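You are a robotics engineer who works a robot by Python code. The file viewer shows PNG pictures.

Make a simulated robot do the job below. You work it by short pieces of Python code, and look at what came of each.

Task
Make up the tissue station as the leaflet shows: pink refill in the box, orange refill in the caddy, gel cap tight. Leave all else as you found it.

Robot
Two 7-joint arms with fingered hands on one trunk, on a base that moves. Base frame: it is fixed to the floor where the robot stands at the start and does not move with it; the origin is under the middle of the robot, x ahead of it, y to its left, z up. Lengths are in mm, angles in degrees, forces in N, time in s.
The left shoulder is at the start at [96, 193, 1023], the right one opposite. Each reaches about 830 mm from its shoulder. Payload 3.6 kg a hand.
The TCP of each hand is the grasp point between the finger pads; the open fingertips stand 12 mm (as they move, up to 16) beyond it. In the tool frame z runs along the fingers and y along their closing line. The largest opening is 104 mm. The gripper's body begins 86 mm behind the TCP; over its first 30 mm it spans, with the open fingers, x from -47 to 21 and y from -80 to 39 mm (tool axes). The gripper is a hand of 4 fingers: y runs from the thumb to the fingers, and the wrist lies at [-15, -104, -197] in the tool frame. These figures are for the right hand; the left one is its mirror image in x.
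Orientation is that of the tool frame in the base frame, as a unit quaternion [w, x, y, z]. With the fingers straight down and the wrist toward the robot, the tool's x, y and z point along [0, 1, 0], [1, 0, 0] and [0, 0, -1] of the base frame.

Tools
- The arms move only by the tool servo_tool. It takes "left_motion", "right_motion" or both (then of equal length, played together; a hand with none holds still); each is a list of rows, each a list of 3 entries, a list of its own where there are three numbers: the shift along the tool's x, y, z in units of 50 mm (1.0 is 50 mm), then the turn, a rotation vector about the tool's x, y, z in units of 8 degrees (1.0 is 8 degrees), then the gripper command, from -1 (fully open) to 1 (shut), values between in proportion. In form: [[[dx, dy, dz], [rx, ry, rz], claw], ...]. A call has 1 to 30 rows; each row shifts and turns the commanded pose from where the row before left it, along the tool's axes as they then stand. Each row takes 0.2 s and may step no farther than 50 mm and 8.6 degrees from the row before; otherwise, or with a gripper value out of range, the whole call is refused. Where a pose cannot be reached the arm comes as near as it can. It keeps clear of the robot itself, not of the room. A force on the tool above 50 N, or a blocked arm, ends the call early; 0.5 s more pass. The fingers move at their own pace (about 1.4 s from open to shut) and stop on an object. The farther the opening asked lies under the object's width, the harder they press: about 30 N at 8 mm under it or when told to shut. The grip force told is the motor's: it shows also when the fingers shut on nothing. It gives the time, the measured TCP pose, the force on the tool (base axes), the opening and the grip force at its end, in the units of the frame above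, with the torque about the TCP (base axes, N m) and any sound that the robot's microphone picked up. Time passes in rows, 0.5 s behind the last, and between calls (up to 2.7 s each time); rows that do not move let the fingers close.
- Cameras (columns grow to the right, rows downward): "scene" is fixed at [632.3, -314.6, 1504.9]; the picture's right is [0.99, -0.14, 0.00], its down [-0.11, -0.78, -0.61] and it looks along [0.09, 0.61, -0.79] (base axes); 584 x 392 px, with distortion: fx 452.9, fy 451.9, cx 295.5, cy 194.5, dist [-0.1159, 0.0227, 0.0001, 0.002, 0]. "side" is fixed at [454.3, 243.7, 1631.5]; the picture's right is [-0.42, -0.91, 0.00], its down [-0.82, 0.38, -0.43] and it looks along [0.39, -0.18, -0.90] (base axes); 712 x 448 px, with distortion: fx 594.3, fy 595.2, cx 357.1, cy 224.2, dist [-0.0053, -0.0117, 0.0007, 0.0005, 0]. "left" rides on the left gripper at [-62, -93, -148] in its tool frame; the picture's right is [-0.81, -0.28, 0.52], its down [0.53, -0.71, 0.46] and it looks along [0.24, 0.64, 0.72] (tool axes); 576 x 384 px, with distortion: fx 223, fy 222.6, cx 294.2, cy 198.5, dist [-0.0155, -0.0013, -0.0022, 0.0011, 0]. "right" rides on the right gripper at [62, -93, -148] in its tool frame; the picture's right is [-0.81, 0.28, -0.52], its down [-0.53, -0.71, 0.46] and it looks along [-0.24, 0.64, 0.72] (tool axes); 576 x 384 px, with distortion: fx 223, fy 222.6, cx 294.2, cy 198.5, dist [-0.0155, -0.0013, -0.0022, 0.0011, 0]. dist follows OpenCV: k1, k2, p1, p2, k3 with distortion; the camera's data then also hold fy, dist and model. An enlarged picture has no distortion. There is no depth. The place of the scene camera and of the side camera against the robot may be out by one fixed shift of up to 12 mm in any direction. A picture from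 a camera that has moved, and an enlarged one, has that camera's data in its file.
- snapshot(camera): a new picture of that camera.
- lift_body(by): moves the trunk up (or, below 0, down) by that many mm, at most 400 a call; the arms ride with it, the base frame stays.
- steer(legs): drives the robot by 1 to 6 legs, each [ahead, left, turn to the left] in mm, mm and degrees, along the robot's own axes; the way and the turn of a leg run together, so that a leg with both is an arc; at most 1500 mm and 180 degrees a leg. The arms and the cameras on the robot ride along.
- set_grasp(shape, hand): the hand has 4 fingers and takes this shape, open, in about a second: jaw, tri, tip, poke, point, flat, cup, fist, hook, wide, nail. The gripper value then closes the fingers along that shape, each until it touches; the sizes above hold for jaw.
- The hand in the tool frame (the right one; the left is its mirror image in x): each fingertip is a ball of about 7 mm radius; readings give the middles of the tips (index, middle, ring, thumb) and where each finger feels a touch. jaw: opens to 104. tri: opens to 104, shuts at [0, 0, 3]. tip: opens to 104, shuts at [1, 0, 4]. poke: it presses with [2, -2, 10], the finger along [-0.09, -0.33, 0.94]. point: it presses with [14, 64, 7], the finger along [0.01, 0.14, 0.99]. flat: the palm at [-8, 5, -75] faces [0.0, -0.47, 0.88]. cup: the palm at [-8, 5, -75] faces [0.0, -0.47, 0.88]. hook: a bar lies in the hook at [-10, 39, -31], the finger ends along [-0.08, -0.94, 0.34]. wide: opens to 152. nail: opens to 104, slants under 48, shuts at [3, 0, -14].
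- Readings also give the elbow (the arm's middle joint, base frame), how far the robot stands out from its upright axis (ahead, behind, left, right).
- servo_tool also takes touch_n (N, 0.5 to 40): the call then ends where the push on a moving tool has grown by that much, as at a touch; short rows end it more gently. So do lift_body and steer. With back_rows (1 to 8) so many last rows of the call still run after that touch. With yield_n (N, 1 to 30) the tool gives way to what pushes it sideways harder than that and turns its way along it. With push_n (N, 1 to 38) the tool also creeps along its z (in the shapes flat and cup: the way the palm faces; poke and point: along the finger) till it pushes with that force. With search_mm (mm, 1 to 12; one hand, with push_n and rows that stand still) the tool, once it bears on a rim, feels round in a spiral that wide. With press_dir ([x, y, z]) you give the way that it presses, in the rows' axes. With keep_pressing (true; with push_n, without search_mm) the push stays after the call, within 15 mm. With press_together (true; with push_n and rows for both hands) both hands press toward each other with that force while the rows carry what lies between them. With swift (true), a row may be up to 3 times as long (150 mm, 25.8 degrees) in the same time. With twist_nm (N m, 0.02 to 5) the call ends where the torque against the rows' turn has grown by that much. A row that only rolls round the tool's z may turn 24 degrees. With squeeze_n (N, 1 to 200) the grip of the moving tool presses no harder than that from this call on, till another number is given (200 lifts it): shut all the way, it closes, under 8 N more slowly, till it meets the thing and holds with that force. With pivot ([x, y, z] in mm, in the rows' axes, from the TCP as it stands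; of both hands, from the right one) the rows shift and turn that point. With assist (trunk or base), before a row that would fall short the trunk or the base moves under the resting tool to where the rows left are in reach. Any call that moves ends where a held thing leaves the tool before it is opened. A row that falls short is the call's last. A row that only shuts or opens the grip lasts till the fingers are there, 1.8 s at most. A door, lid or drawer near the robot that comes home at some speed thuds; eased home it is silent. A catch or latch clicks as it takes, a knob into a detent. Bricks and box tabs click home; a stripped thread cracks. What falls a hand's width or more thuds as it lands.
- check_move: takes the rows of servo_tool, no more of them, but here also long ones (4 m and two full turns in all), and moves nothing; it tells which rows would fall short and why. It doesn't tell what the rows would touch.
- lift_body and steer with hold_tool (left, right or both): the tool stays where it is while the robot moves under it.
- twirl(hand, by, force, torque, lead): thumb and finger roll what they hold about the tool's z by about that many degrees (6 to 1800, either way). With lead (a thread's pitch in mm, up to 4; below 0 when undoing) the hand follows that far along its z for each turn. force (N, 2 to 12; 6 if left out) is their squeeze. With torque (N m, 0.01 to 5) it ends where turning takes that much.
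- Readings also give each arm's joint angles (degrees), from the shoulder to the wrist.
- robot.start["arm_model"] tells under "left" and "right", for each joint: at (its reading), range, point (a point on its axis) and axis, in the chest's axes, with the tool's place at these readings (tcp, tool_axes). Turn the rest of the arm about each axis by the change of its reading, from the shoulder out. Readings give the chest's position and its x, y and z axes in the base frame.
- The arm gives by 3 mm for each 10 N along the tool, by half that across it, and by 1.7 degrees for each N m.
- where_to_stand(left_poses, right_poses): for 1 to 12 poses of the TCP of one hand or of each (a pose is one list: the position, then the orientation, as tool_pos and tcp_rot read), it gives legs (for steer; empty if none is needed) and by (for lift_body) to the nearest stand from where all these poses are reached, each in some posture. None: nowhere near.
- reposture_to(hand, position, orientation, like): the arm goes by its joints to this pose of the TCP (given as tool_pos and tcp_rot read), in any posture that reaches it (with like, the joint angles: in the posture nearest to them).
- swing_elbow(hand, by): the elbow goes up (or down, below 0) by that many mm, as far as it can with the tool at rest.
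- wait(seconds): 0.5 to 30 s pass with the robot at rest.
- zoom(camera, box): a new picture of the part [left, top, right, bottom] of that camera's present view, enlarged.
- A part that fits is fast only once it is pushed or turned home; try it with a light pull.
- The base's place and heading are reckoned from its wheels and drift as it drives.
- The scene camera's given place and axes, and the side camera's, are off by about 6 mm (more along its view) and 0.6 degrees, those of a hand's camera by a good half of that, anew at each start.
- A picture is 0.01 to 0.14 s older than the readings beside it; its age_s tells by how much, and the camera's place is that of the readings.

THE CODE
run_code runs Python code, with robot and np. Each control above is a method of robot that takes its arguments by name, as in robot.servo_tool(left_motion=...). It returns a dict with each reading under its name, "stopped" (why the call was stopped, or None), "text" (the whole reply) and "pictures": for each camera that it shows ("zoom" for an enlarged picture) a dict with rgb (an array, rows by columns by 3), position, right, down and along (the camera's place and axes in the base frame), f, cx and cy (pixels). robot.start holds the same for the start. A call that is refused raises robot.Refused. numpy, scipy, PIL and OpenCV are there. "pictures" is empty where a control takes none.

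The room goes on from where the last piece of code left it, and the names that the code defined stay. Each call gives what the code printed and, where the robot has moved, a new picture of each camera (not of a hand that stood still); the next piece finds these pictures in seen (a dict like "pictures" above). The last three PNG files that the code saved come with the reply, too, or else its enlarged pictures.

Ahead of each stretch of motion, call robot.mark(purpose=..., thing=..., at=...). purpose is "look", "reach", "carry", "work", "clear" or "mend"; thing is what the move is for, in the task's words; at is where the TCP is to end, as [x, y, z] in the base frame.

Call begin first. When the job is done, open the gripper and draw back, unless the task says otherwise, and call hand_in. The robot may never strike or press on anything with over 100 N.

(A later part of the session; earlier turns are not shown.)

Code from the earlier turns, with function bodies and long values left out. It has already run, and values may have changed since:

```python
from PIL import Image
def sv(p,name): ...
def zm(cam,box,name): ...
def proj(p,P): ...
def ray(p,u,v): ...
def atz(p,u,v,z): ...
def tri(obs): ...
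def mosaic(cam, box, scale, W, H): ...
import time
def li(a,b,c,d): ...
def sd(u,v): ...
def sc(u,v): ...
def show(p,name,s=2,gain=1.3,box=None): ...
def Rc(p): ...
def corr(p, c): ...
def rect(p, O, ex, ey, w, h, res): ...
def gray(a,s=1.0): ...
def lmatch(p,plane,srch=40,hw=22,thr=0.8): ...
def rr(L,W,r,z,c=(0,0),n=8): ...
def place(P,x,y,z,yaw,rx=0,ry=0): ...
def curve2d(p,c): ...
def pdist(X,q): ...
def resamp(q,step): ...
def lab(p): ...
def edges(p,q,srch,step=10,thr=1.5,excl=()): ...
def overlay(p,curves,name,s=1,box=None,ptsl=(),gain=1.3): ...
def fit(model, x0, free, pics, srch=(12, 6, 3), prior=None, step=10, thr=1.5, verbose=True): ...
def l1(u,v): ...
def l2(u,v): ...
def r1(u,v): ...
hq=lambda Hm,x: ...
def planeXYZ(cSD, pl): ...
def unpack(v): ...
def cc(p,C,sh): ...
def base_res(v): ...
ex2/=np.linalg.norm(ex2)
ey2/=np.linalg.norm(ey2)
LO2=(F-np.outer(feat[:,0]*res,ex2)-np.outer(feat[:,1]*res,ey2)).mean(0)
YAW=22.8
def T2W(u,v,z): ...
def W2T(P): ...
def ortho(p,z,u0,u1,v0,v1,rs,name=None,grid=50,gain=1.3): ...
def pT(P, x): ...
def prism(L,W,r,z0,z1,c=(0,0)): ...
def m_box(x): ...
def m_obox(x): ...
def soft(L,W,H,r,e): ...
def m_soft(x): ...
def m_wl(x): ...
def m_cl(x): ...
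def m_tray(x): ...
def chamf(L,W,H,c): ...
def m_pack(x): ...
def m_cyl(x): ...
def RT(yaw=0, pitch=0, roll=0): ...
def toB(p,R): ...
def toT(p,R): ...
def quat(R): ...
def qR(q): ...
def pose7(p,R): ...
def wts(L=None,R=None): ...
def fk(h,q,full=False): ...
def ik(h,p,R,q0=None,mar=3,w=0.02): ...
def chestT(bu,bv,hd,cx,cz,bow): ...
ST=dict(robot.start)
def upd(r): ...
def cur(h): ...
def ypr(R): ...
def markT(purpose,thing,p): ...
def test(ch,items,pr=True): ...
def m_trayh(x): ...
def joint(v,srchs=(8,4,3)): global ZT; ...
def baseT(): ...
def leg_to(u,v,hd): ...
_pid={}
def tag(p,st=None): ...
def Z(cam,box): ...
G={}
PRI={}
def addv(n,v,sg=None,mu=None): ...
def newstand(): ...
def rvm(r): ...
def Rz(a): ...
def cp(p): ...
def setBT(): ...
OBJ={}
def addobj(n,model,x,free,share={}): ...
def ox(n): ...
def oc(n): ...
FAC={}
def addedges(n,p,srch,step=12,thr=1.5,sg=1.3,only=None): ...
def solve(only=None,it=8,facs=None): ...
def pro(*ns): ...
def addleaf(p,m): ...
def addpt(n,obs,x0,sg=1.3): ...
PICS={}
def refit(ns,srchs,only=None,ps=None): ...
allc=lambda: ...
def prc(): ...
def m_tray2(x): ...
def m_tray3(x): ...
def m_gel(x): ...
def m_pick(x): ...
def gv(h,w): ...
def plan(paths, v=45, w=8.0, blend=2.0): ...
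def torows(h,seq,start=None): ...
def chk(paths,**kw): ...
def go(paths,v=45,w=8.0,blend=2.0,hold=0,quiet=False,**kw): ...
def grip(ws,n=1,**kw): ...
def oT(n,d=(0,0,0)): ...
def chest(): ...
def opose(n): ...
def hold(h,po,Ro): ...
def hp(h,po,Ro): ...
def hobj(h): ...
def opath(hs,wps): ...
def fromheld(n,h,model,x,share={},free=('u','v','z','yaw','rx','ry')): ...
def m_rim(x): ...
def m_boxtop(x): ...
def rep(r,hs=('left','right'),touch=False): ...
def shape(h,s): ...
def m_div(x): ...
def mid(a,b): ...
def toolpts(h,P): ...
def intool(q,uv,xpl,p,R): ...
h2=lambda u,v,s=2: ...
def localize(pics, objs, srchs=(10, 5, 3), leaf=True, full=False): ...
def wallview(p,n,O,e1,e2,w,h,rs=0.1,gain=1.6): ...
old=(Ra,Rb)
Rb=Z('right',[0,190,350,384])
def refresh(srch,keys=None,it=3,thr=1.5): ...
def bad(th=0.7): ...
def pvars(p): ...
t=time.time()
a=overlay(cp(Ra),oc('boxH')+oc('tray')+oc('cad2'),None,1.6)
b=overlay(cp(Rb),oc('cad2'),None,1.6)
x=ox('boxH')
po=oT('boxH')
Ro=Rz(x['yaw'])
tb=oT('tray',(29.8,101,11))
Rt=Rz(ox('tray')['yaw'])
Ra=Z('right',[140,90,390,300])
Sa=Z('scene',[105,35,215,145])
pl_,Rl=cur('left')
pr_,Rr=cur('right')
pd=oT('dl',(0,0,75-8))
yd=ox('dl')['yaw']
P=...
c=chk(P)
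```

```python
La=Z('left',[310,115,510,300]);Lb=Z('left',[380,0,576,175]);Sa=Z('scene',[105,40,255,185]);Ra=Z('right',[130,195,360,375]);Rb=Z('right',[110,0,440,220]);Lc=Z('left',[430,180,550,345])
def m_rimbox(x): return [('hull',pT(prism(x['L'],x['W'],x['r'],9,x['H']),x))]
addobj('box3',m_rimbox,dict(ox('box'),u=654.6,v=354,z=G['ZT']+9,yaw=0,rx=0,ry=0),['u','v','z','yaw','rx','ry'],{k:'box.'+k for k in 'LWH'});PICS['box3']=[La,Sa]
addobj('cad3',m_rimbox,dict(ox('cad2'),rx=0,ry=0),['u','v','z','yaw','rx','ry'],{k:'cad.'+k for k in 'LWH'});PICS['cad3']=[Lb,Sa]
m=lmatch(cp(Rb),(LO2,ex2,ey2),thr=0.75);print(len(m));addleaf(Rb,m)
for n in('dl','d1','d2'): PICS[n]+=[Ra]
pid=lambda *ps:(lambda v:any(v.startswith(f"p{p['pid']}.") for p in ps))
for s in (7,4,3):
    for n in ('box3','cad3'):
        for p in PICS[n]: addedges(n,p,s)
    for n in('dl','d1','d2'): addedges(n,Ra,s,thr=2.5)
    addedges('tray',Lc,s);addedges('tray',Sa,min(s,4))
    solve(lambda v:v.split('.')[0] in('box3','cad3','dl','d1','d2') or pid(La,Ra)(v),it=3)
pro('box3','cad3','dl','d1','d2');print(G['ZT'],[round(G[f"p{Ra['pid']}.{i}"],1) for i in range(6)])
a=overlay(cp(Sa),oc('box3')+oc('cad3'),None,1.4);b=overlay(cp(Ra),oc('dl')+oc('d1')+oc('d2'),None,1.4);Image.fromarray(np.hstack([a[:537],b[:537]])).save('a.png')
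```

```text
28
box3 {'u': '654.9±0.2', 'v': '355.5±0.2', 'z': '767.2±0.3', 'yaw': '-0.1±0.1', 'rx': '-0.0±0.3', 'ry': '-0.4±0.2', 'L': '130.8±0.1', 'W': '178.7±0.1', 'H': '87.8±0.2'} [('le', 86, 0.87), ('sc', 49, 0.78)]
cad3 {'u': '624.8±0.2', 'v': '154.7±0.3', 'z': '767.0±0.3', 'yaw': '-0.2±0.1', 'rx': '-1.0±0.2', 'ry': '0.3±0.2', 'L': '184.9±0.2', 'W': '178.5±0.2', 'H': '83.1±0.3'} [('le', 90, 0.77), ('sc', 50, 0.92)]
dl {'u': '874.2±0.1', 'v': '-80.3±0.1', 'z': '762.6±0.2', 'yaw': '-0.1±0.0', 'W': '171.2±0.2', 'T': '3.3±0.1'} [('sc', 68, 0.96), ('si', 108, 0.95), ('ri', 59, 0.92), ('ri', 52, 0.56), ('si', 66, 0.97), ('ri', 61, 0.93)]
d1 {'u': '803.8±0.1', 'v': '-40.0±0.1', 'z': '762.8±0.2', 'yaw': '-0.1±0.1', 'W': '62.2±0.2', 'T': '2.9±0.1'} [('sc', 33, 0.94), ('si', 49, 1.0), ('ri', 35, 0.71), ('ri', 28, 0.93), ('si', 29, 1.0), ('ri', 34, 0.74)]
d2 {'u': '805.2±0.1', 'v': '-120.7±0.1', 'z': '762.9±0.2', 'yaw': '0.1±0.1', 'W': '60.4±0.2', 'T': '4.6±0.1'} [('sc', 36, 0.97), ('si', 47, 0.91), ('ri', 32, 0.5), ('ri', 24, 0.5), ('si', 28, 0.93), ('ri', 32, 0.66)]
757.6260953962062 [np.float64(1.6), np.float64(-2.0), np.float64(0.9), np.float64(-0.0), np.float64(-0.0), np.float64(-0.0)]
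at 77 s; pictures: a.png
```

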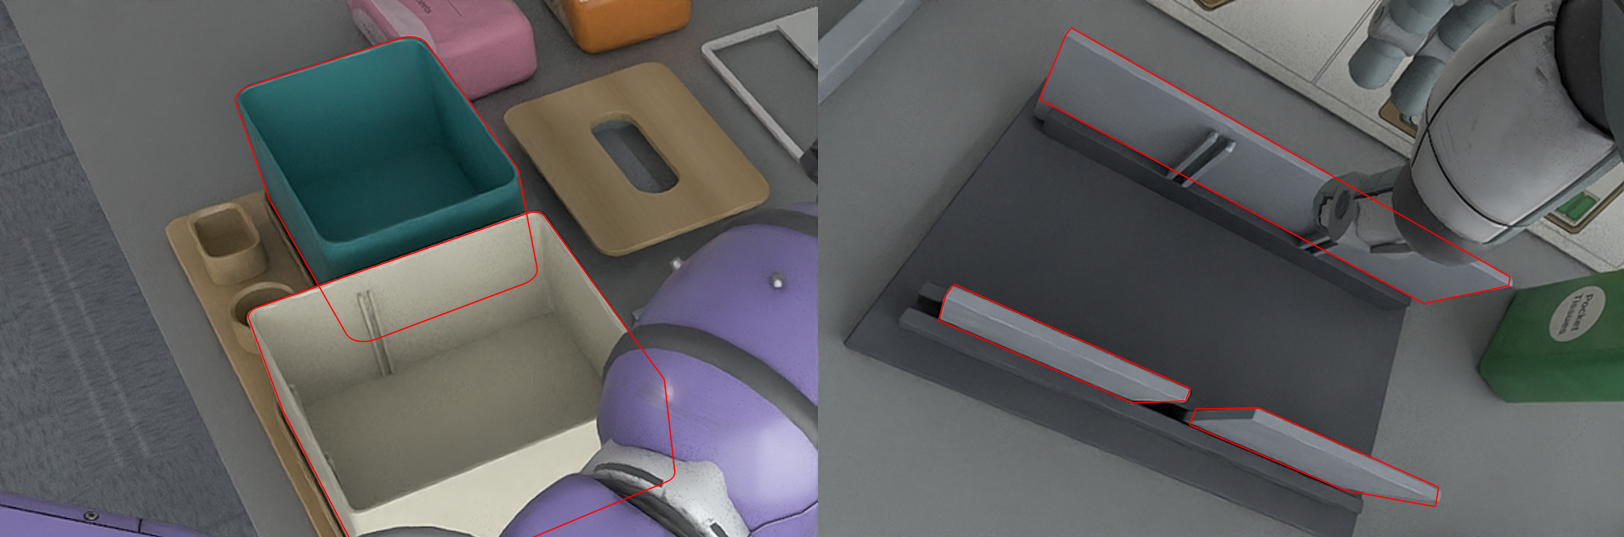

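```python
def nuis(p):
    # shift (table frame) of the real hand against its reading, as this picture shows it
    vs=[f"p{p['pid']}.{i}" for i in range(6)];R=Rz(-YAW)@np.stack([cp(p)[k] for k in('right','down','along')],1)
    return R@np.array([G[v] for v in vs[:3]])
print(nuis(Ra))
pd=oT('dl',(0,0,75-8))-nuis(Ra)*0.7;yd=ox('dl')['yaw']
markT('reach','long divider',pd)
r=go({'right':[(pd,RT(yd),26,20)]},blend=1)
r=grip({'right':0},squeeze_n=14);rep(r,[],True)
hold('right',oT('dl')-nuis(Ra)*0.7,Rz(yd))
ts=oT('cad3',(-23.9,0,3));Rt=Rz(ox('cad3')['yaw']);po,Ro=hobj('right')
P=opath(['right'],[(po+[0,0,40],Ro,None,15),(po+[0,0,125],Ro,None,35),(np.r_[ts[:2],po[2]+125],Rt,None,42),(ts+[0,0,88],Rt,None,20)])
c=chk(P)
```

```text
[ 2.49158552 -0.44612365  1.07198823]
t 77.7 stopped: None
  right [873.9 -82.  828.4] ypr [-0.1 -0.  -0.2] F [-0.9  0.5 -0.4] M [-0.03 -0.01 -0.01] w 27.1 g 0.2 q [94, 37, -66, 68, 49, -57, 33]
t 79.6 stopped: None
  right [874.3 -82.2 828.6] ypr [ 0.1 -0.  -0.2] F [ 2.1 -0.4  0. ] M [-0.04 -0.03  0.07] w 0.1 g 14.0 q [94, 37, -66, 68, 49, -57, 32]
t 79.6 stopped: None
  > right_touch: [[6.7, -1.3, 4.1], [-10.4, -1.6, 3.2], [-27.5, -1.6, 1.0], [0.0, -4.3, 2.1]]
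18 rows; every row is in reach
right fingertips at the last pose, as now bent (base frame): [[497.0, 381.0, 923.0], [505.0, 365.0, 924.0], [510.0, 349.0, 926.0], [488.0, 370.0, 925.0]]
at 80 s; pictures: scene, right, side
```

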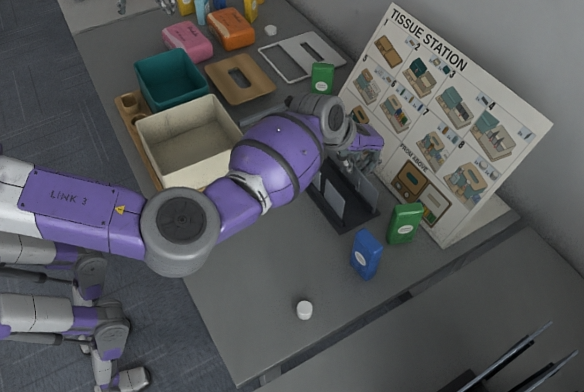

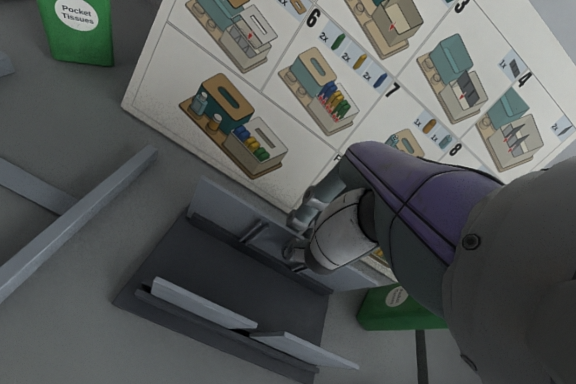

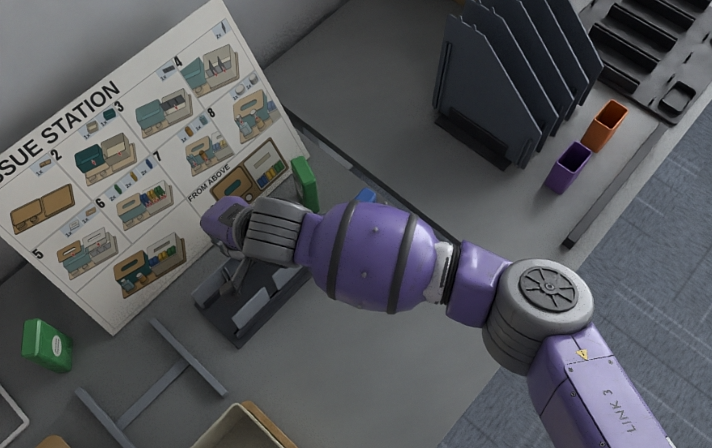

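```python
markT('carry','long divider',hp('right',ts,Rt)[0])
r=go(P,hold=1)
Ra=Z('right',[170,150,400,340]);La=Z('left',[400,0,576,130]);Sa=Z('scene',[125,70,255,200])
def m_divf(x): return [('hull',pT(prism(x['T'],x['W'],.3,0,x['H']),x))]
fromheld('dlH','right',m_divf,dict(ox('dl'),T=3.1))
for p,n in ((Ra,'a'),(La,'b'),(Sa,'c')): overlay(cp(p),oc('dlH')+oc('cad3'),n+'.png',1.5)
```

```text
t 83.9 stopped: None
  right [601.2 153.6 925.9] ypr [-0.3  0.   0.2] F [ 0.1  0.4 -0.5] M [-0.02 -0.    0.  ] w 0.1 g 13.8 q [110, 26, -86, 132, 47, -104, 100]
at 84 s; pictures: scene, right, side, a.png, b.png, c.png
```

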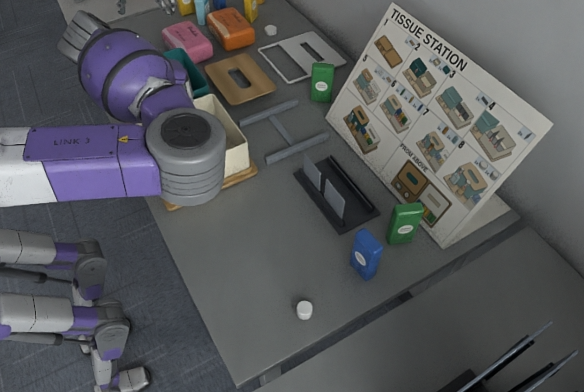

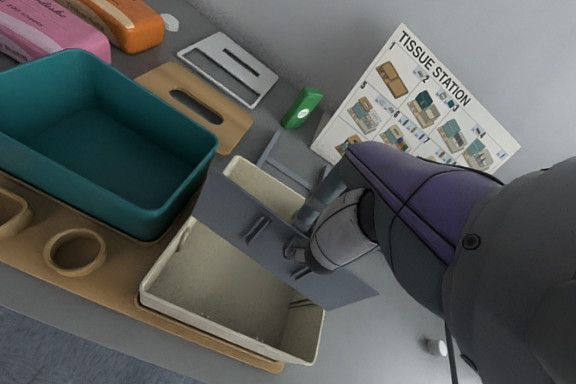

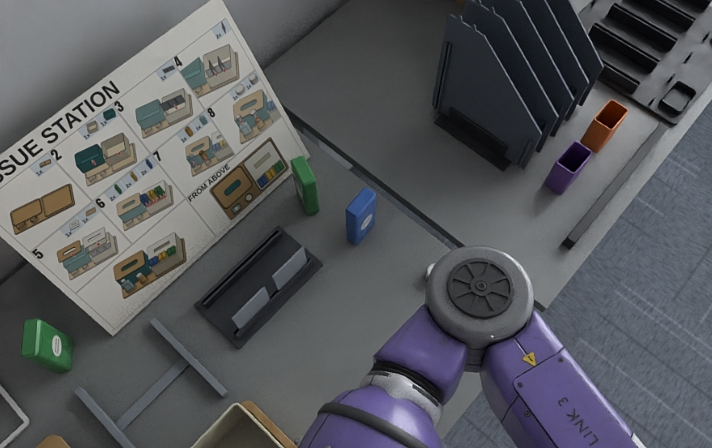

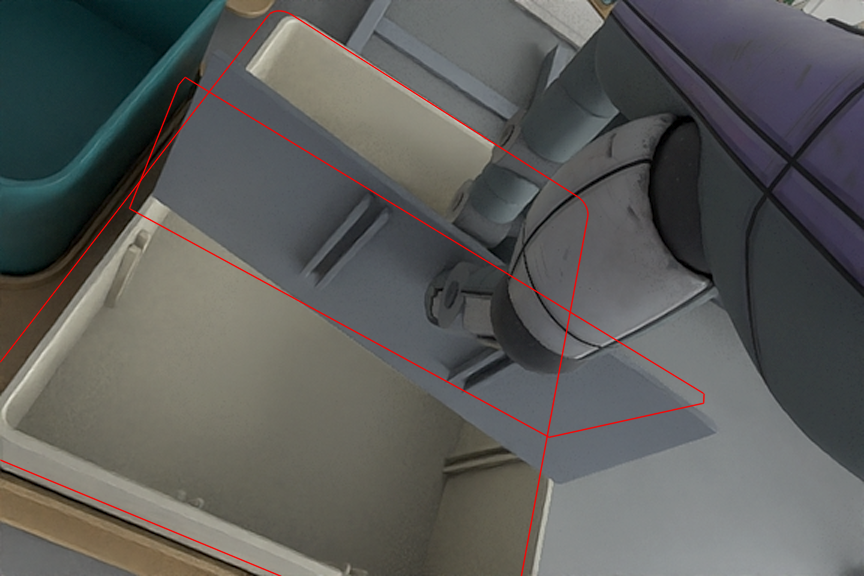

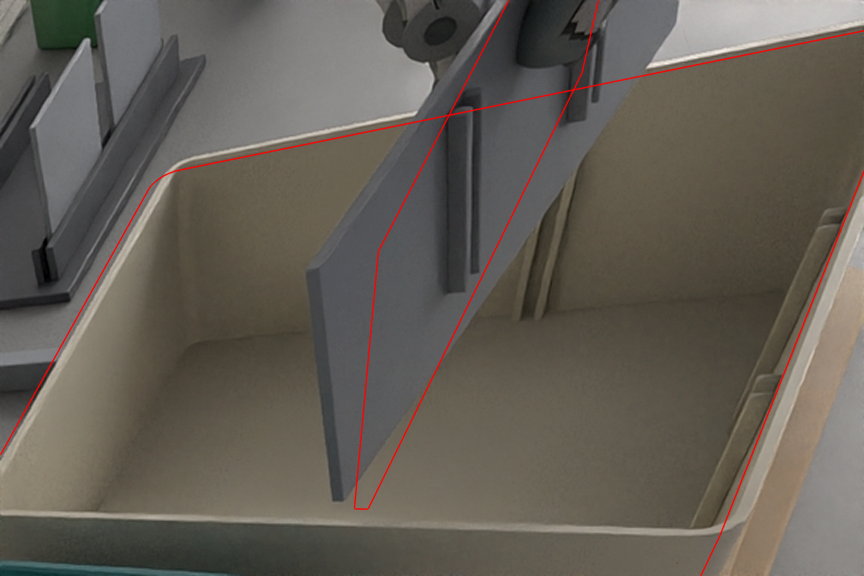

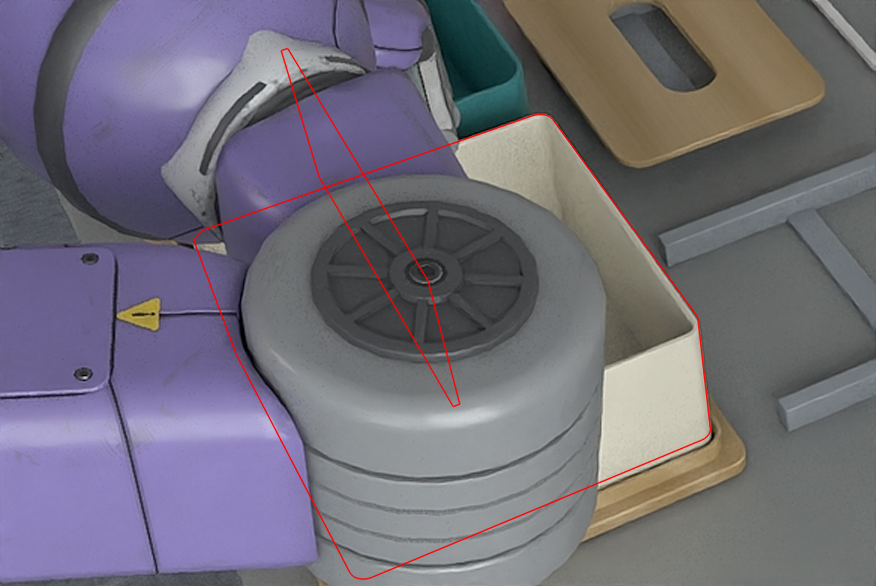

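```python
def pvars(p):
    v=[f"{p['cam']}.c{i}" for i in range(6)]
    if p['cam'] in('scene','side'): return v+['sh0','sh1','sh2']
    for i,s in enumerate([1.3,1.3,1.3,.2,.2,.2]):
        n=f"p{p['pid']}.{i}"
        if n not in G: addv(n,0,s)
        v.append(n)
    if p['st']: v+=[f"st{p['st']}.{i}" for i in range(3)]
    return v
for k in list(PRI):
    if k[0]=='p' and k[1].isdigit(): PRI[k]=(0,1.3 if int(k[-1])<3 else 0.2)
def clicks(n,p,lst,s=1.5,sg=2):
    P=np.array([a[0] for a in lst],float);uv=(np.array([a[1] for a in lst])+.5)/s-.5
    FAC[(n,id(p),'c')]=dict(v=pvars(p)+list(OBJ[n]['var'].values()),f=lambda:((proj(cp(p),pT(P,ox(n)))-uv)/sg).ravel(),p=p,fs=100)
def unclick():
    for k in [k for k in FAC if len(k)==3]: del FAC[k]
def local(ns,pics): return lambda v:v.split('.')[0] in ns or any(v.startswith(f"p{p.get('pid')}.") for p in pics)
Rb=Z('right',[0,40,230,290]);Rc_=Z('right',[120,220,340,384]);Lb=Z('left',[310,115,510,300])
for s in (12,6,3):
    addedges('box3',Rb,s);addedges('cad3',Rc_,s);addedges('cad3',La,s);addedges('box3',Lb,s);addedges('cl',Rb,s/2);addedges('wl',Rb,s/2)
    solve(local([],[Ra,La]),it=4)
print(nuis(Ra),nuis(La))
clicks('dlH',Ra,[((-1.5,85.6,0),(153,197)),((-1.5,-85.6,0),(555,483)),((-1.5,-85.6,75),(717,432))]);clicks('dlH',La,[((0,85.6,75),(313,268)),((0,85.6,0),(338,499))])
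solve(local(['dlH'],[]),it=6);unclick()
for s in (5,3):
    addedges('dlH',Ra,s,step=8);addedges('dlH',La,s,step=8);solve(local(['dlH'],[]),it=4)
pro('dlH','cad3')
Image.fromarray(np.hstack([overlay(cp(p),oc('dlH')+oc('cad3'),None,1.4) for p in (Ra,La)])).save('a.png')
```

```text
[0. 0. 0.] [-0.06706952  2.78741562  1.48922601]
dlH {'u': '594.9±0.1', 'v': '153.3±0.2', 'z': '861.6±0.2', 'yaw': '-9.4±0.1', 'rx': '-3.6±0.1', 'ry': '4.6±0.1'} [('ri', 115, 0.85), ('le', 95, 0.81)]
cad3 {'u': '624.8±0.2', 'v': '154.7±0.3', 'z': '767.0±0.3', 'yaw': '-0.2±0.1', 'rx': '-1.0±0.2', 'ry': '0.3±0.2', 'L': '184.9±0.2', 'W': '178.5±0.2', 'H': '83.1±0.3'} [('le', 90, 0.77), ('sc', 50, 0.92), ('le', 71, 0.89)]
at 86 s; pictures: a.png
```

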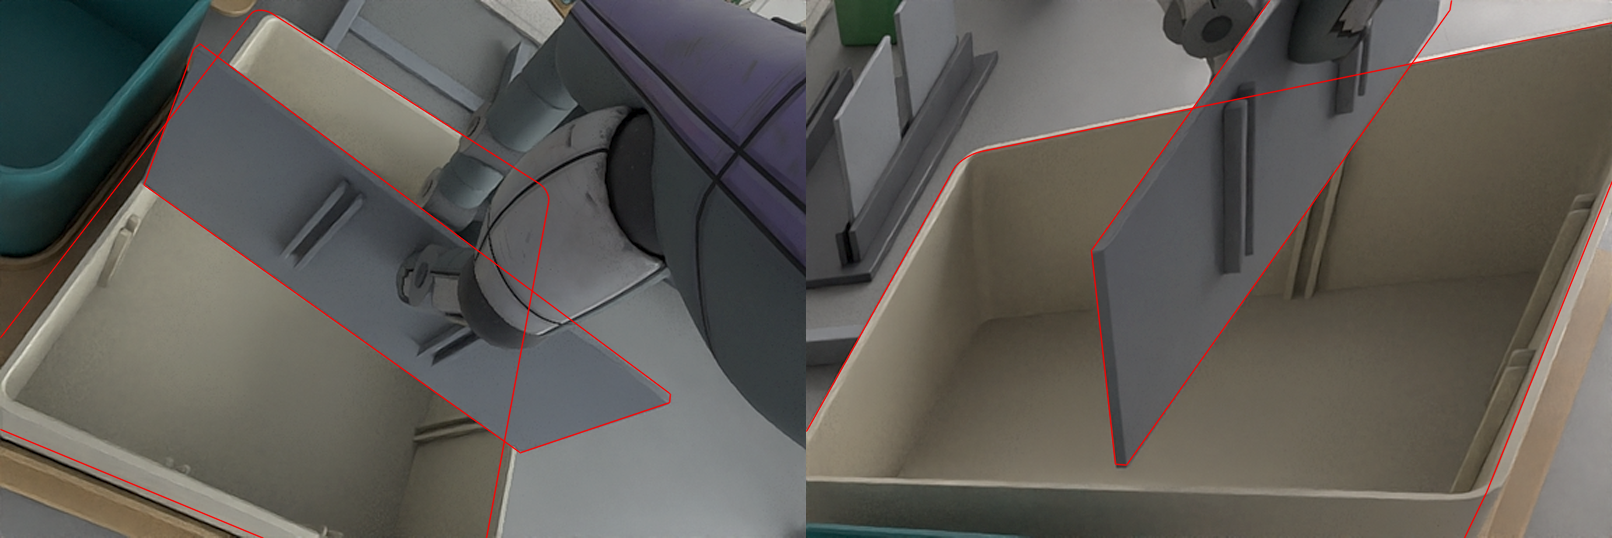

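```python
for s in (12,6,3):
    addedges('cad3',Ra,s);addedges('box3',Ra,s);addedges('dlH',Ra,3,step=8)
    FAC[('tie',1)]=dict(v=pvars(Ra)+pvars(Rb),f=lambda a=Ra['pid'],b=Rb['pid']:np.array([(G[f'p{a}.{i}']-G[f'p{b}.{i}'])/(.3 if i<3 else .06) for i in range(6)]))
    solve(local(['dlH'],[Ra]),it=4)
pro('dlH');print(nuis(Ra),nuis(Rb))
hold('right',*opose('dlH'))
ts=oT('tray',(-23.9,-100.2,9.5+3));Rt=Rz(ox('cad3')['yaw']);print(ts,oT('cad3',(-23.9,0,3)))
P=opath(['right'],[(ts+[0,0,85],Rt,None,8)])
r=go(P,w=4,blend=1,hold=1)
def Zs(cam,boxes):
    ps=[Z(cam,b) for b in boxes]
    for p in ps[1:]: p['pid']=ps[0].get('pid')
    return ps
Ra,Rb,Rc_,Rd=Zs('right',[[170,150,400,340],[0,40,230,290],[120,220,340,384],[150,195,245,265]]);La,Lb=Zs('left',[[400,0,576,130],[310,115,510,300]])
fromheld('dlH','right',m_divf,dict(ox('dl'),T=3.1))
for k in [k for k in FAC if k[0] in('dlH','tie')]: del FAC[k]
for s in (10,6,3):
    addedges('box3',Rb,s);addedges('cad3',Rc_,s);addedges('cad3',Ra,s);addedges('cad3',La,s);addedges('box3',Lb,s);addedges('cl',Rb,s/2);addedges('wl',Rb,s/2)
    addedges('dlH',Ra,s,step=8);addedges('dlH',La,s,step=8)
    solve(local(['dlH','cad3'],[Ra,La]),it=4)
pro('dlH','cad3');print(nuis(Ra),nuis(La))
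Image.fromarray(np.hstack([overlay(cp(p),oc('dlH')+oc('cad3'),None,1.5) for p in (Ra,La)])).save('a.png')
```

```text
dlH {'u': '595.5±0.1', 'v': '158.7±0.2', 'z': '862.1±0.3', 'yaw': '-8.3±0.1', 'rx': '-1.8±0.2', 'ry': '4.4±0.1'} [('ri', 115, 0.92), ('le', 95, 0.85)]
[ 1.17712345  5.01837096 -0.60906043] [0. 0. 0.]
[600.59647337 153.44475876 770.1260954 ] [600.8946762  154.79464696 769.95119849]
t 89.7 stopped: None
  right [602.7 147.  918.9] ypr [7.9 4.2 1.2] F [ 0.5 -1.6  0.3] M [ 0.    0.01 -0.03] w 0.1 g 13.9 q [110, 31, -89, 137, 39, -96, 94]
dlH {'u': '601.1±0.2', 'v': '157.1±0.3', 'z': '858.0±0.3', 'yaw': '-0.9±0.1', 'rx': '-0.4±0.2', 'ry': '-0.7±0.1'} [('ri', 101, 0.8), ('le', 86, 0.49)]
cad3 {'u': '624.6±0.1', 'v': '154.4±0.1', 'z': '767.0±0.1', 'yaw': '-0.5±0.1', 'rx': '-0.8±0.1', 'ry': '0.3±0.1', 'L': '184.9±0.2', 'W': '178.5±0.2', 'H': '83.1±0.3'} [('le', 90, 0.74), ('sc', 50, 0.86), ('ri', 30, 0.47), ('le', 71, 0.82), ('ri', 57, 0.4), ('ri', 72, 0.86), ('ri', 50, 0.66), ('le', 75, 0.8)]
[ 4.41511458  6.0958412  -0.70613794] [-0.10625333  1.51835018 -0.29064195]
at 90 s; pictures: scene, right, side, a.png
```

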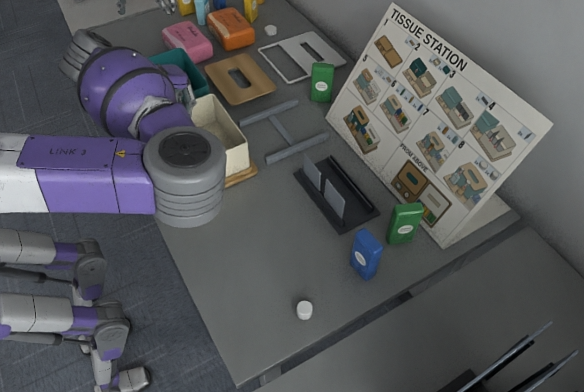

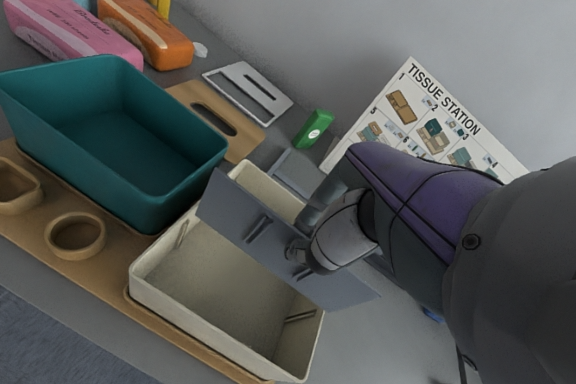

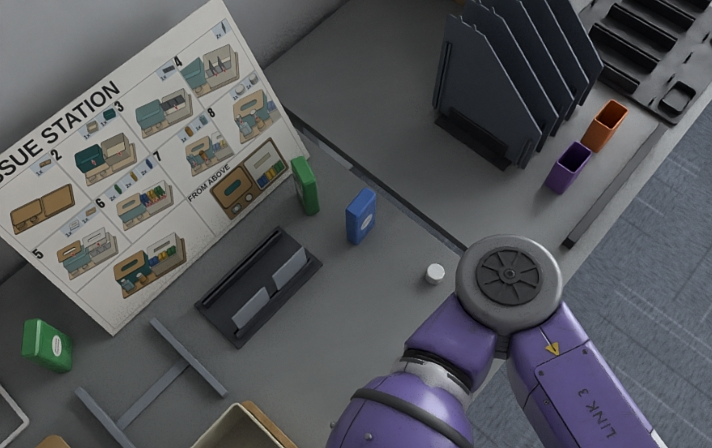

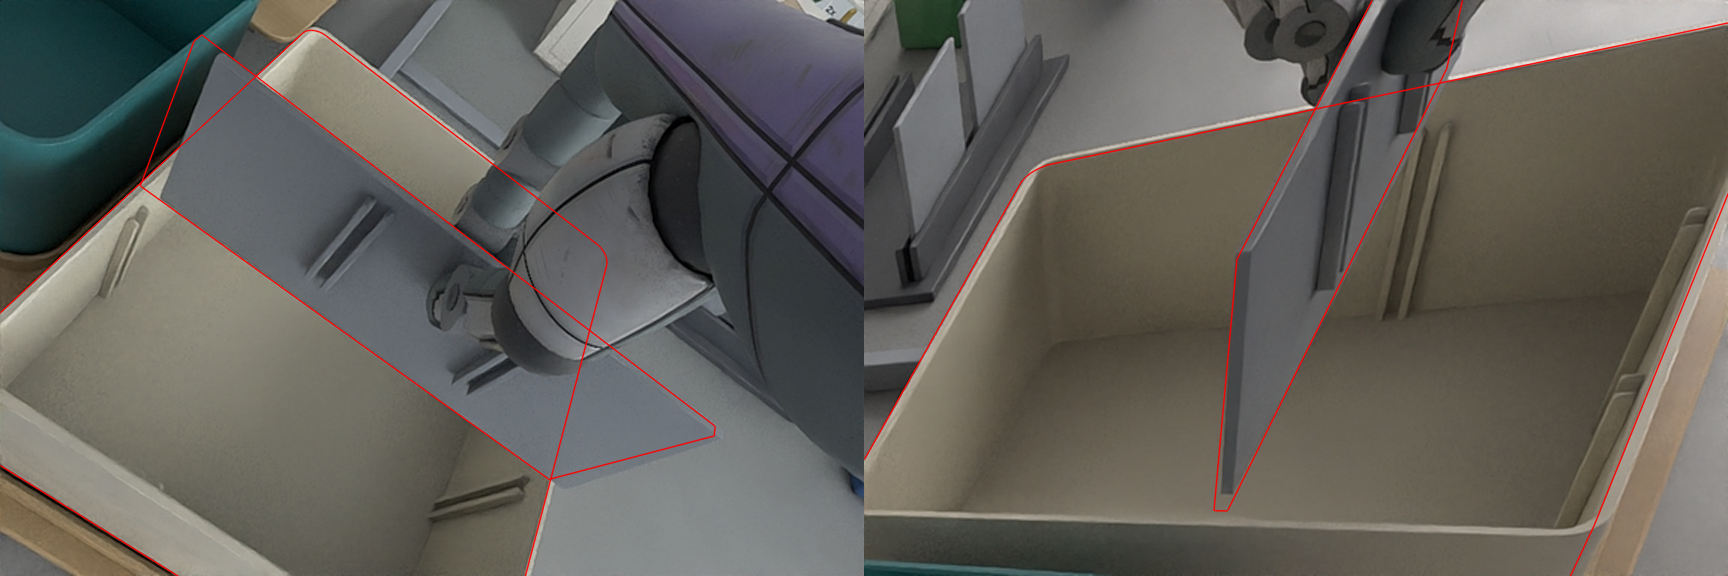

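```python
for k in [k for k in FAC if k[0]=='dlH']: del FAC[k]
for k in list(PRI):
    if k[0]=='p' and k[1].isdigit(): PRI[k]=(0,2.0 if int(k[-1])<3 else 0.3)
def pvars(p):
    v=[f"{p['cam']}.c{i}" for i in range(6)]
    if p['cam'] in('scene','side'): return v+['sh0','sh1','sh2']
    for i,s in enumerate([2,2,2,.3,.3,.3]):
        n=f"p{p['pid']}.{i}"
        if n not in G: addv(n,0,s)
        v.append(n)
    if p['st']: v+=[f"st{p['st']}.{i}" for i in range(3)]
    return v
PRI['cad3.rx']=(0,.1);PRI['cad3.ry']=(0,.1)
clicks('dlH',Ra,[((-1.5,85.6,0),(161,195)),((-1.5,-85.6,0),(561,487)),((-1.5,-85.6,75),(720,437))]);clicks('dlH',La,[((0,85.6,75),(1245-864,254)),((0,85.6,0),(1228-864,493))])
solve(local(['dlH'],[]),it=6);unclick()
Sa=Z('scene',[125,70,275,215])
Ra['excl']=[(300,0,576,250)]
for s in (5,3):
    addedges('dlH',Ra,s,step=8);addedges('dlH',La,s,step=8);addedges('cad3',Sa,s);addedges('cad3',La,s);addedges('cad3',Rc_,s);addedges('cad3',Ra,s);addedges('box3',Rb,s);addedges('box3',Lb,s)
    for p in PICS['cad3']: addedges('cad3',p,s)
    solve(local(['dlH','cad3','box3'],[Ra,La]+PICS['cad3']),it=4)
pro('dlH','cad3');print(nuis(Ra),nuis(La))
def ribs(n):
    x=ox(n);return [('line',pT([[du,s*83.2,3],[du,s*83.2,69]],x)) for du in(-23.9-3,-23.9+3) for s in(-1,1)]
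Image.fromarray(np.hstack([overlay(cp(p),oc('dlH')+oc('cad3')+ribs('cad3'),None,1.6) for p in (Ra,La)])).save('a.png')
```

```text
dlH {'u': '601.7±0.1', 'v': '150.8±0.2', 'z': '856.1±0.3', 'yaw': '-1.1±0.1', 'rx': '-1.1±0.2', 'ry': '-0.2±0.1'} [('ri', 100, 0.92), ('le', 84, 0.71)]
cad3 {'u': '624.5±0.1', 'v': '154.8±0.1', 'z': '767.4±0.1', 'yaw': '-0.6±0.1', 'rx': '-0.3±0.1', 'ry': '0.2±0.1', 'L': '184.9±0.2', 'W': '178.5±0.2', 'H': '83.1±0.3'} [('le', 88, 0.69), ('sc', 50, 0.82), ('ri', 30, 0.5), ('le', 71, 0.79), ('ri', 57, 0.51), ('ri', 72, 0.89), ('ri', 42, 0.79), ('le', 74, 0.81), ('sc', 59, 0.56)]
[ 3.67455741  6.68018781 -1.11496033] [0.28812069 1.4314403  0.04997342]
at 92 s; pictures: a.png
```

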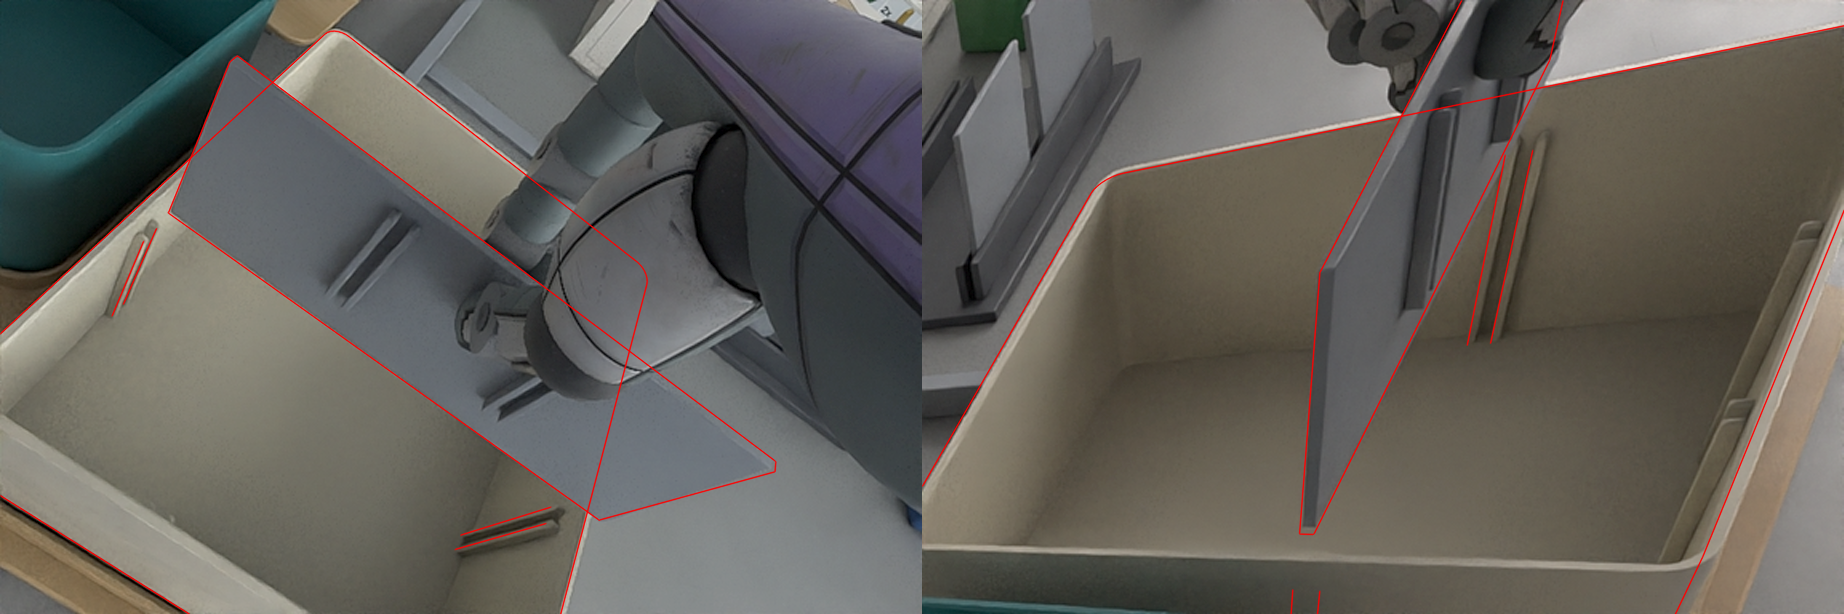

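```python
Rd,Re=Zs('right',[[150,180,245,250],[275,280,370,345]]);Lc,=Zs('left',[[455,60,550,125]])
Rd['pid']=Re['pid']=Ra['pid'];Lc['pid']=La['pid']
print(Rd['position'],Ra['position'],Lc['position'],La['position'])
inner=lambda n:[('loop',pT(rr(ox(n)['L']-6,ox(n)['W']-6,4,ox(n)['H']-1.5),ox(n))),('loop',pT(rr(ox(n)['L'],ox(n)['W'],7,ox(n)['H']),ox(n)))]
Image.fromarray(np.hstack([overlay(cp(p),oc('dlH')+inner('cad3')+ribs('cad3'),None,1.15,gain=1.5) for p in (Rd,Re,Lc)])).save('a.png')
Image.fromarray(np.hstack([overlay(cp(p),[],None,1.15,gain=1.5) for p in (Rd,Re,Lc)])).save('b.png')
```

```text
[ 378.9  367.1 1062.3] [ 378.9  367.  1062.1] [ 322.1  645.2 1106.9] [ 322.1  645.1 1106.9]
at 94 s; pictures: a.png, b.png
```

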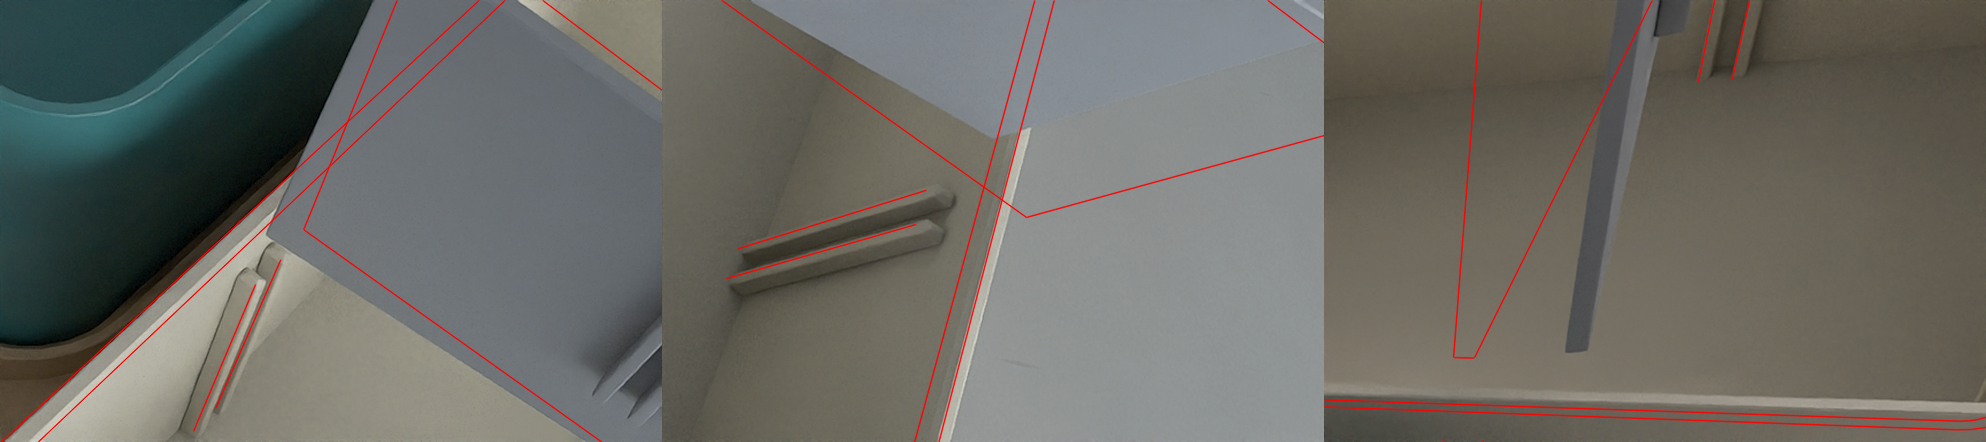

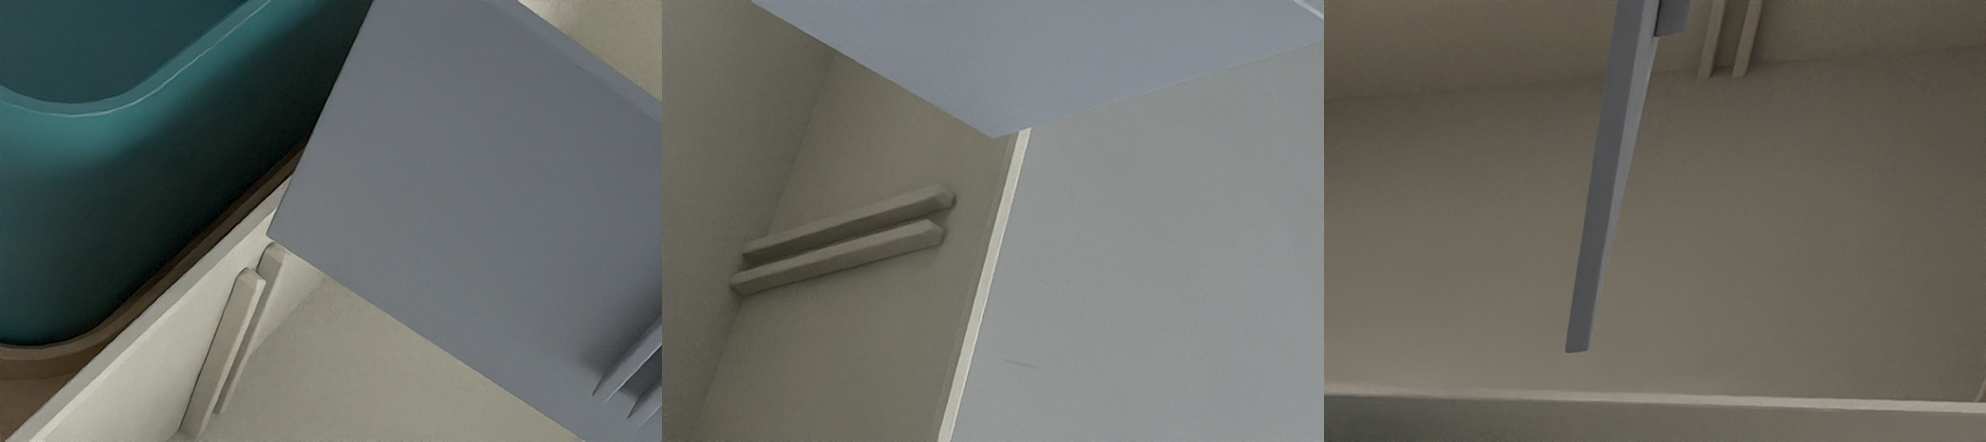

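```python
print(ST['right_fingertips'],ST.get('right_touch'))
ims=[]
for i in range(3):
    r=robot.wait(seconds=0.5);upd(r);print(r['t'],r['right_fingertips'],r.get('right_touch'),r['right_width'],r['right_grasp_force'],r['right_ft_force'])
    ims.append(robot.snapshot(camera='right')['pictures']['right']['rgb'][140:340,160:400])
show(np.hstack(ims),'a.png',2)
```

```text
[[1.4, 4.3, 4.0], [-9.8, 4.0, 3.2], [-27.8, 0.3, 0.1], [-0.6, -8.5, 1.8]] [[2.8, -0.3, 2.8], [-8.5, 0.0, 3.1], [-27.5, -3.5, -1.1], [-2.0, -3.6, 2.8]]
96.9 [[3.6, 4.7, 5.0], [-10.9, 4.8, 2.7], [-27.8, 3.8, 0.0], [-0.3, -8.3, 2.0]] [[5.0, 0.5, 4.4], [-9.2, -0.7, 2.8], [-27.7, -2.0, -1.4], [-1.0, -2.7, 2.9]] 0.1 14.0 [-0.8, 0.1, -0.8]
97.5 [[3.6, 4.7, 5.0], [-10.9, 4.8, 2.7], [-27.8, 3.8, 0.0], [-0.3, -7.6, 1.8]] [[5.4, -0.1, 4.1], [-10.6, -1.7, 2.4], [-27.8, -0.8, 0.2], [-0.6, -2.6, 3.5]] 0.1 13.9 [-0.4, 0.9, -0.6]
98.4 [[3.6, 4.7, 5.0], [-10.9, 4.8, 2.7], [-27.8, 3.8, 0.0], [-0.3, -7.6, 1.8]] [[5.5, 0.0, 3.9], [-9.8, -0.8, 3.3], [-28.1, -0.5, -0.3], [-1.0, -3.5, 2.6]] 0.1 14.3 [-0.4, -0.4, -0.5]
at 99 s; pictures: scene, side, a.png
```

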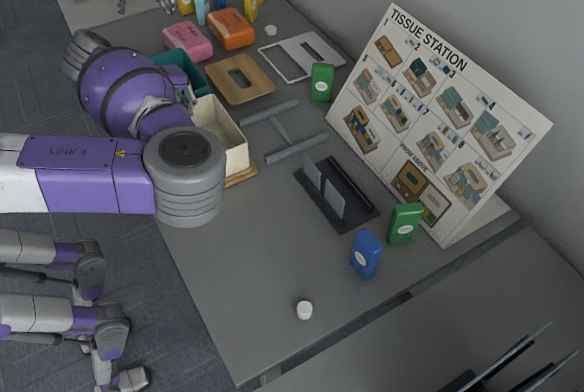

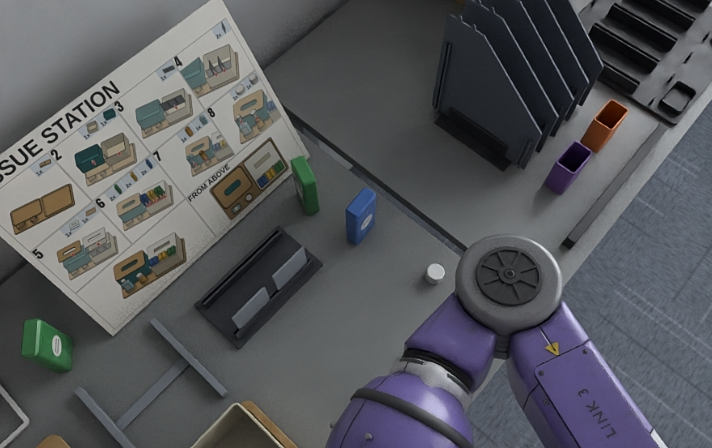

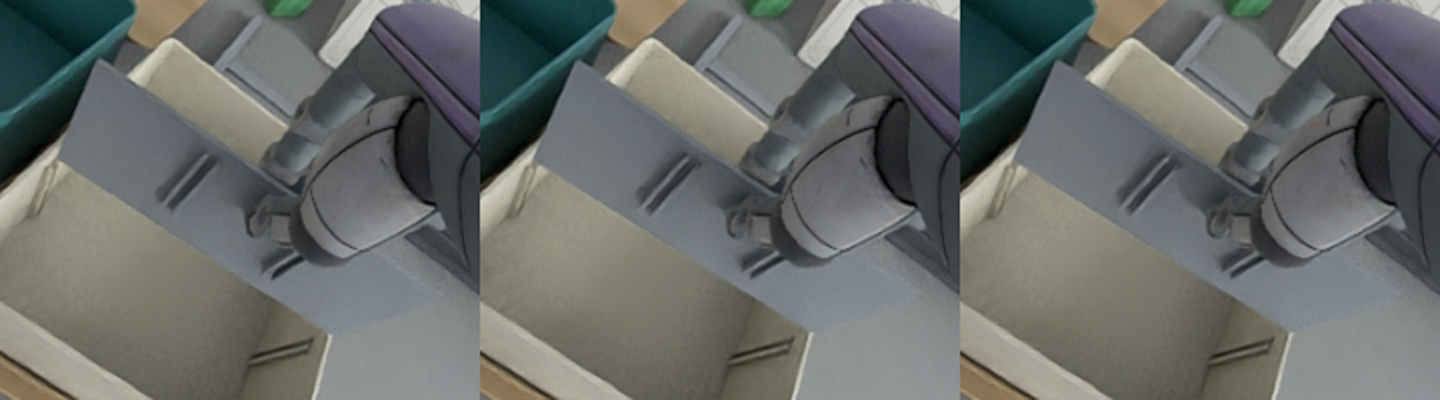

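```python
def lclicks(n,p,lst,s=1,sg=0.7,tagk='l'):
    # each: ((P0,P1) in object frame, (u,v) clicked on that line)
    def f():
        q=cp(p);x=ox(n);return np.array([pdist((np.array([uv],float)+.5)/s-.5,proj(q,pT(np.array(L,float),x)))[0] for L,uv in lst])/sg
    FAC[(n+'_'+tagk,id(p))]=dict(v=pvars(p)+list(OBJ[n]['var'].values()),f=f,p=p,fs=5)
H_=83.1;rimL=((-90,89.3,H_),(90,89.3,H_));rimR=((-90,-89.3,H_),(90,-89.3,H_))
rb=lambda du,s:((du,s*83.2,0),(du,s*83.2,75))
lclicks('cad3',Rd,[(rimL,(8,440)),(rimL,(150,307)),(rimL,(292,175)),(rb(-26.9,1),(257,287)),(rb(-26.9,1),(198,430)),(rb(-20.9,1),(279,261)),(rb(-20.9,1),(218,408))],1.15)
lclicks('cad3',Re,[(rimR,(1030-662,130)),(rimR,(950-662,440)),(rb(-20.9,-1),(746-662,249)),(rb(-20.9,-1),(925-662,192)),(rb(-26.9,-1),(735-662,279)),(rb(-26.9,-1),(918-662,226))],1.15)
lclicks('cad3',Lc,[(rimL,(1330-1324,395)),(rimL,(1980-1324,411)),(rb(-20.9,-1),(1704-1324,76)),(rb(-26.9,-1),(1739-1324,75))],1.15)
lclicks('cad3',La,[(rimR,(1150-922,163)),(rimR,(1350-922,121)),(rimR,(1700-922,52))],1.6)
for k in [k for k in FAC if k[0]=='dlH' or (k[0]=='cad3' and FAC[k]['p']['cam']!='scene')]: del FAC[k]
solve(local(['cad3'],[Ra,La]),it=6);pro('cad3','box3');print(nuis(Ra),nuis(La),[(k[0],F['r'].round(1)) for k,F in FAC.items() if k[0]=='cad3_l'])
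Ra0,La0=Ra,La
def carry_nuis(p,q):
    pvars(p)
    for i in range(6): G[f"p{p['pid']}.{i}"]=G[f"p{q['pid']}.{i}"]
Ra,=Zs('right',[[170,150,400,340]]);La,=Zs('left',[[400,0,576,130]]);Ra['pid']=Ra0['pid'];La['pid']=La0['pid']
G['dlH.yaw']=6.5;G['dlH.v']=153;G['dlH.u']=600
for s in (14,8,4,3):
    addedges('dlH',Ra,s,step=8);addedges('dlH',La,s,step=8);solve(local(['dlH'],[]),it=4)
pro('dlH')
Image.fromarray(np.hstack([overlay(cp(p),oc('dlH')+inner('cad3')+ribs('cad3'),None,1.6) for p in (Ra,La)])).save('a.png')
```

```text
cad3 {'u': '624.1±0.2', 'v': '153.5±0.2', 'z': '767.8±0.2', 'yaw': '-0.3±0.1', 'rx': '0.0±0.1', 'ry': '0.1±0.1', 'L': '184.9±0.2', 'W': '178.5±0.2', 'H': '83.1±0.3'} [('sc', 50, 0.9), ('sc', 59, 0.61)]
box3 {'u': '654.5±0.1', 'v': '355.3±0.1', 'z': '767.3±0.2', 'yaw': '-0.1±0.1', 'rx': '-0.1±0.2', 'ry': '-0.5±0.2', 'L': '130.8±0.1', 'W': '178.7±0.1', 'H': '87.8±0.2'} [('le', 86, 0.88), ('sc', 49, 0.78), ('ri', 64, 0.88), ('le', 79, 0.27), ('ri', 19, 0.26), ('ri', 67, 0.82), ('le', 86, 0.85)]
[ 3.57778182  3.55915761 -1.8822737 ] [-0.53959404  1.66299042 -1.52536463] [('cad3_l', array([-0.1, -0. , -0.9, -1.1, -1.3,  3.1,  0.6])), ('cad3_l', array([-0.7,  1.1, -0.7,  1.4, -0.8,  0.6])), ('cad3_l', array([ 1.2, -1.7,  0.4, -1.1])), ('cad3_l', array([-1. , -1.1,  2.7]))]
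dlH {'u': '599.6±0.1', 'v': '152.1±0.2', 'z': '856.6±0.2', 'yaw': '4.4±0.1', 'rx': '1.8±0.2', 'ry': '0.8±0.1'} [('ri', 114, 0.86), ('le', 73, 0.51)]
at 101 s; pictures: a.png
```

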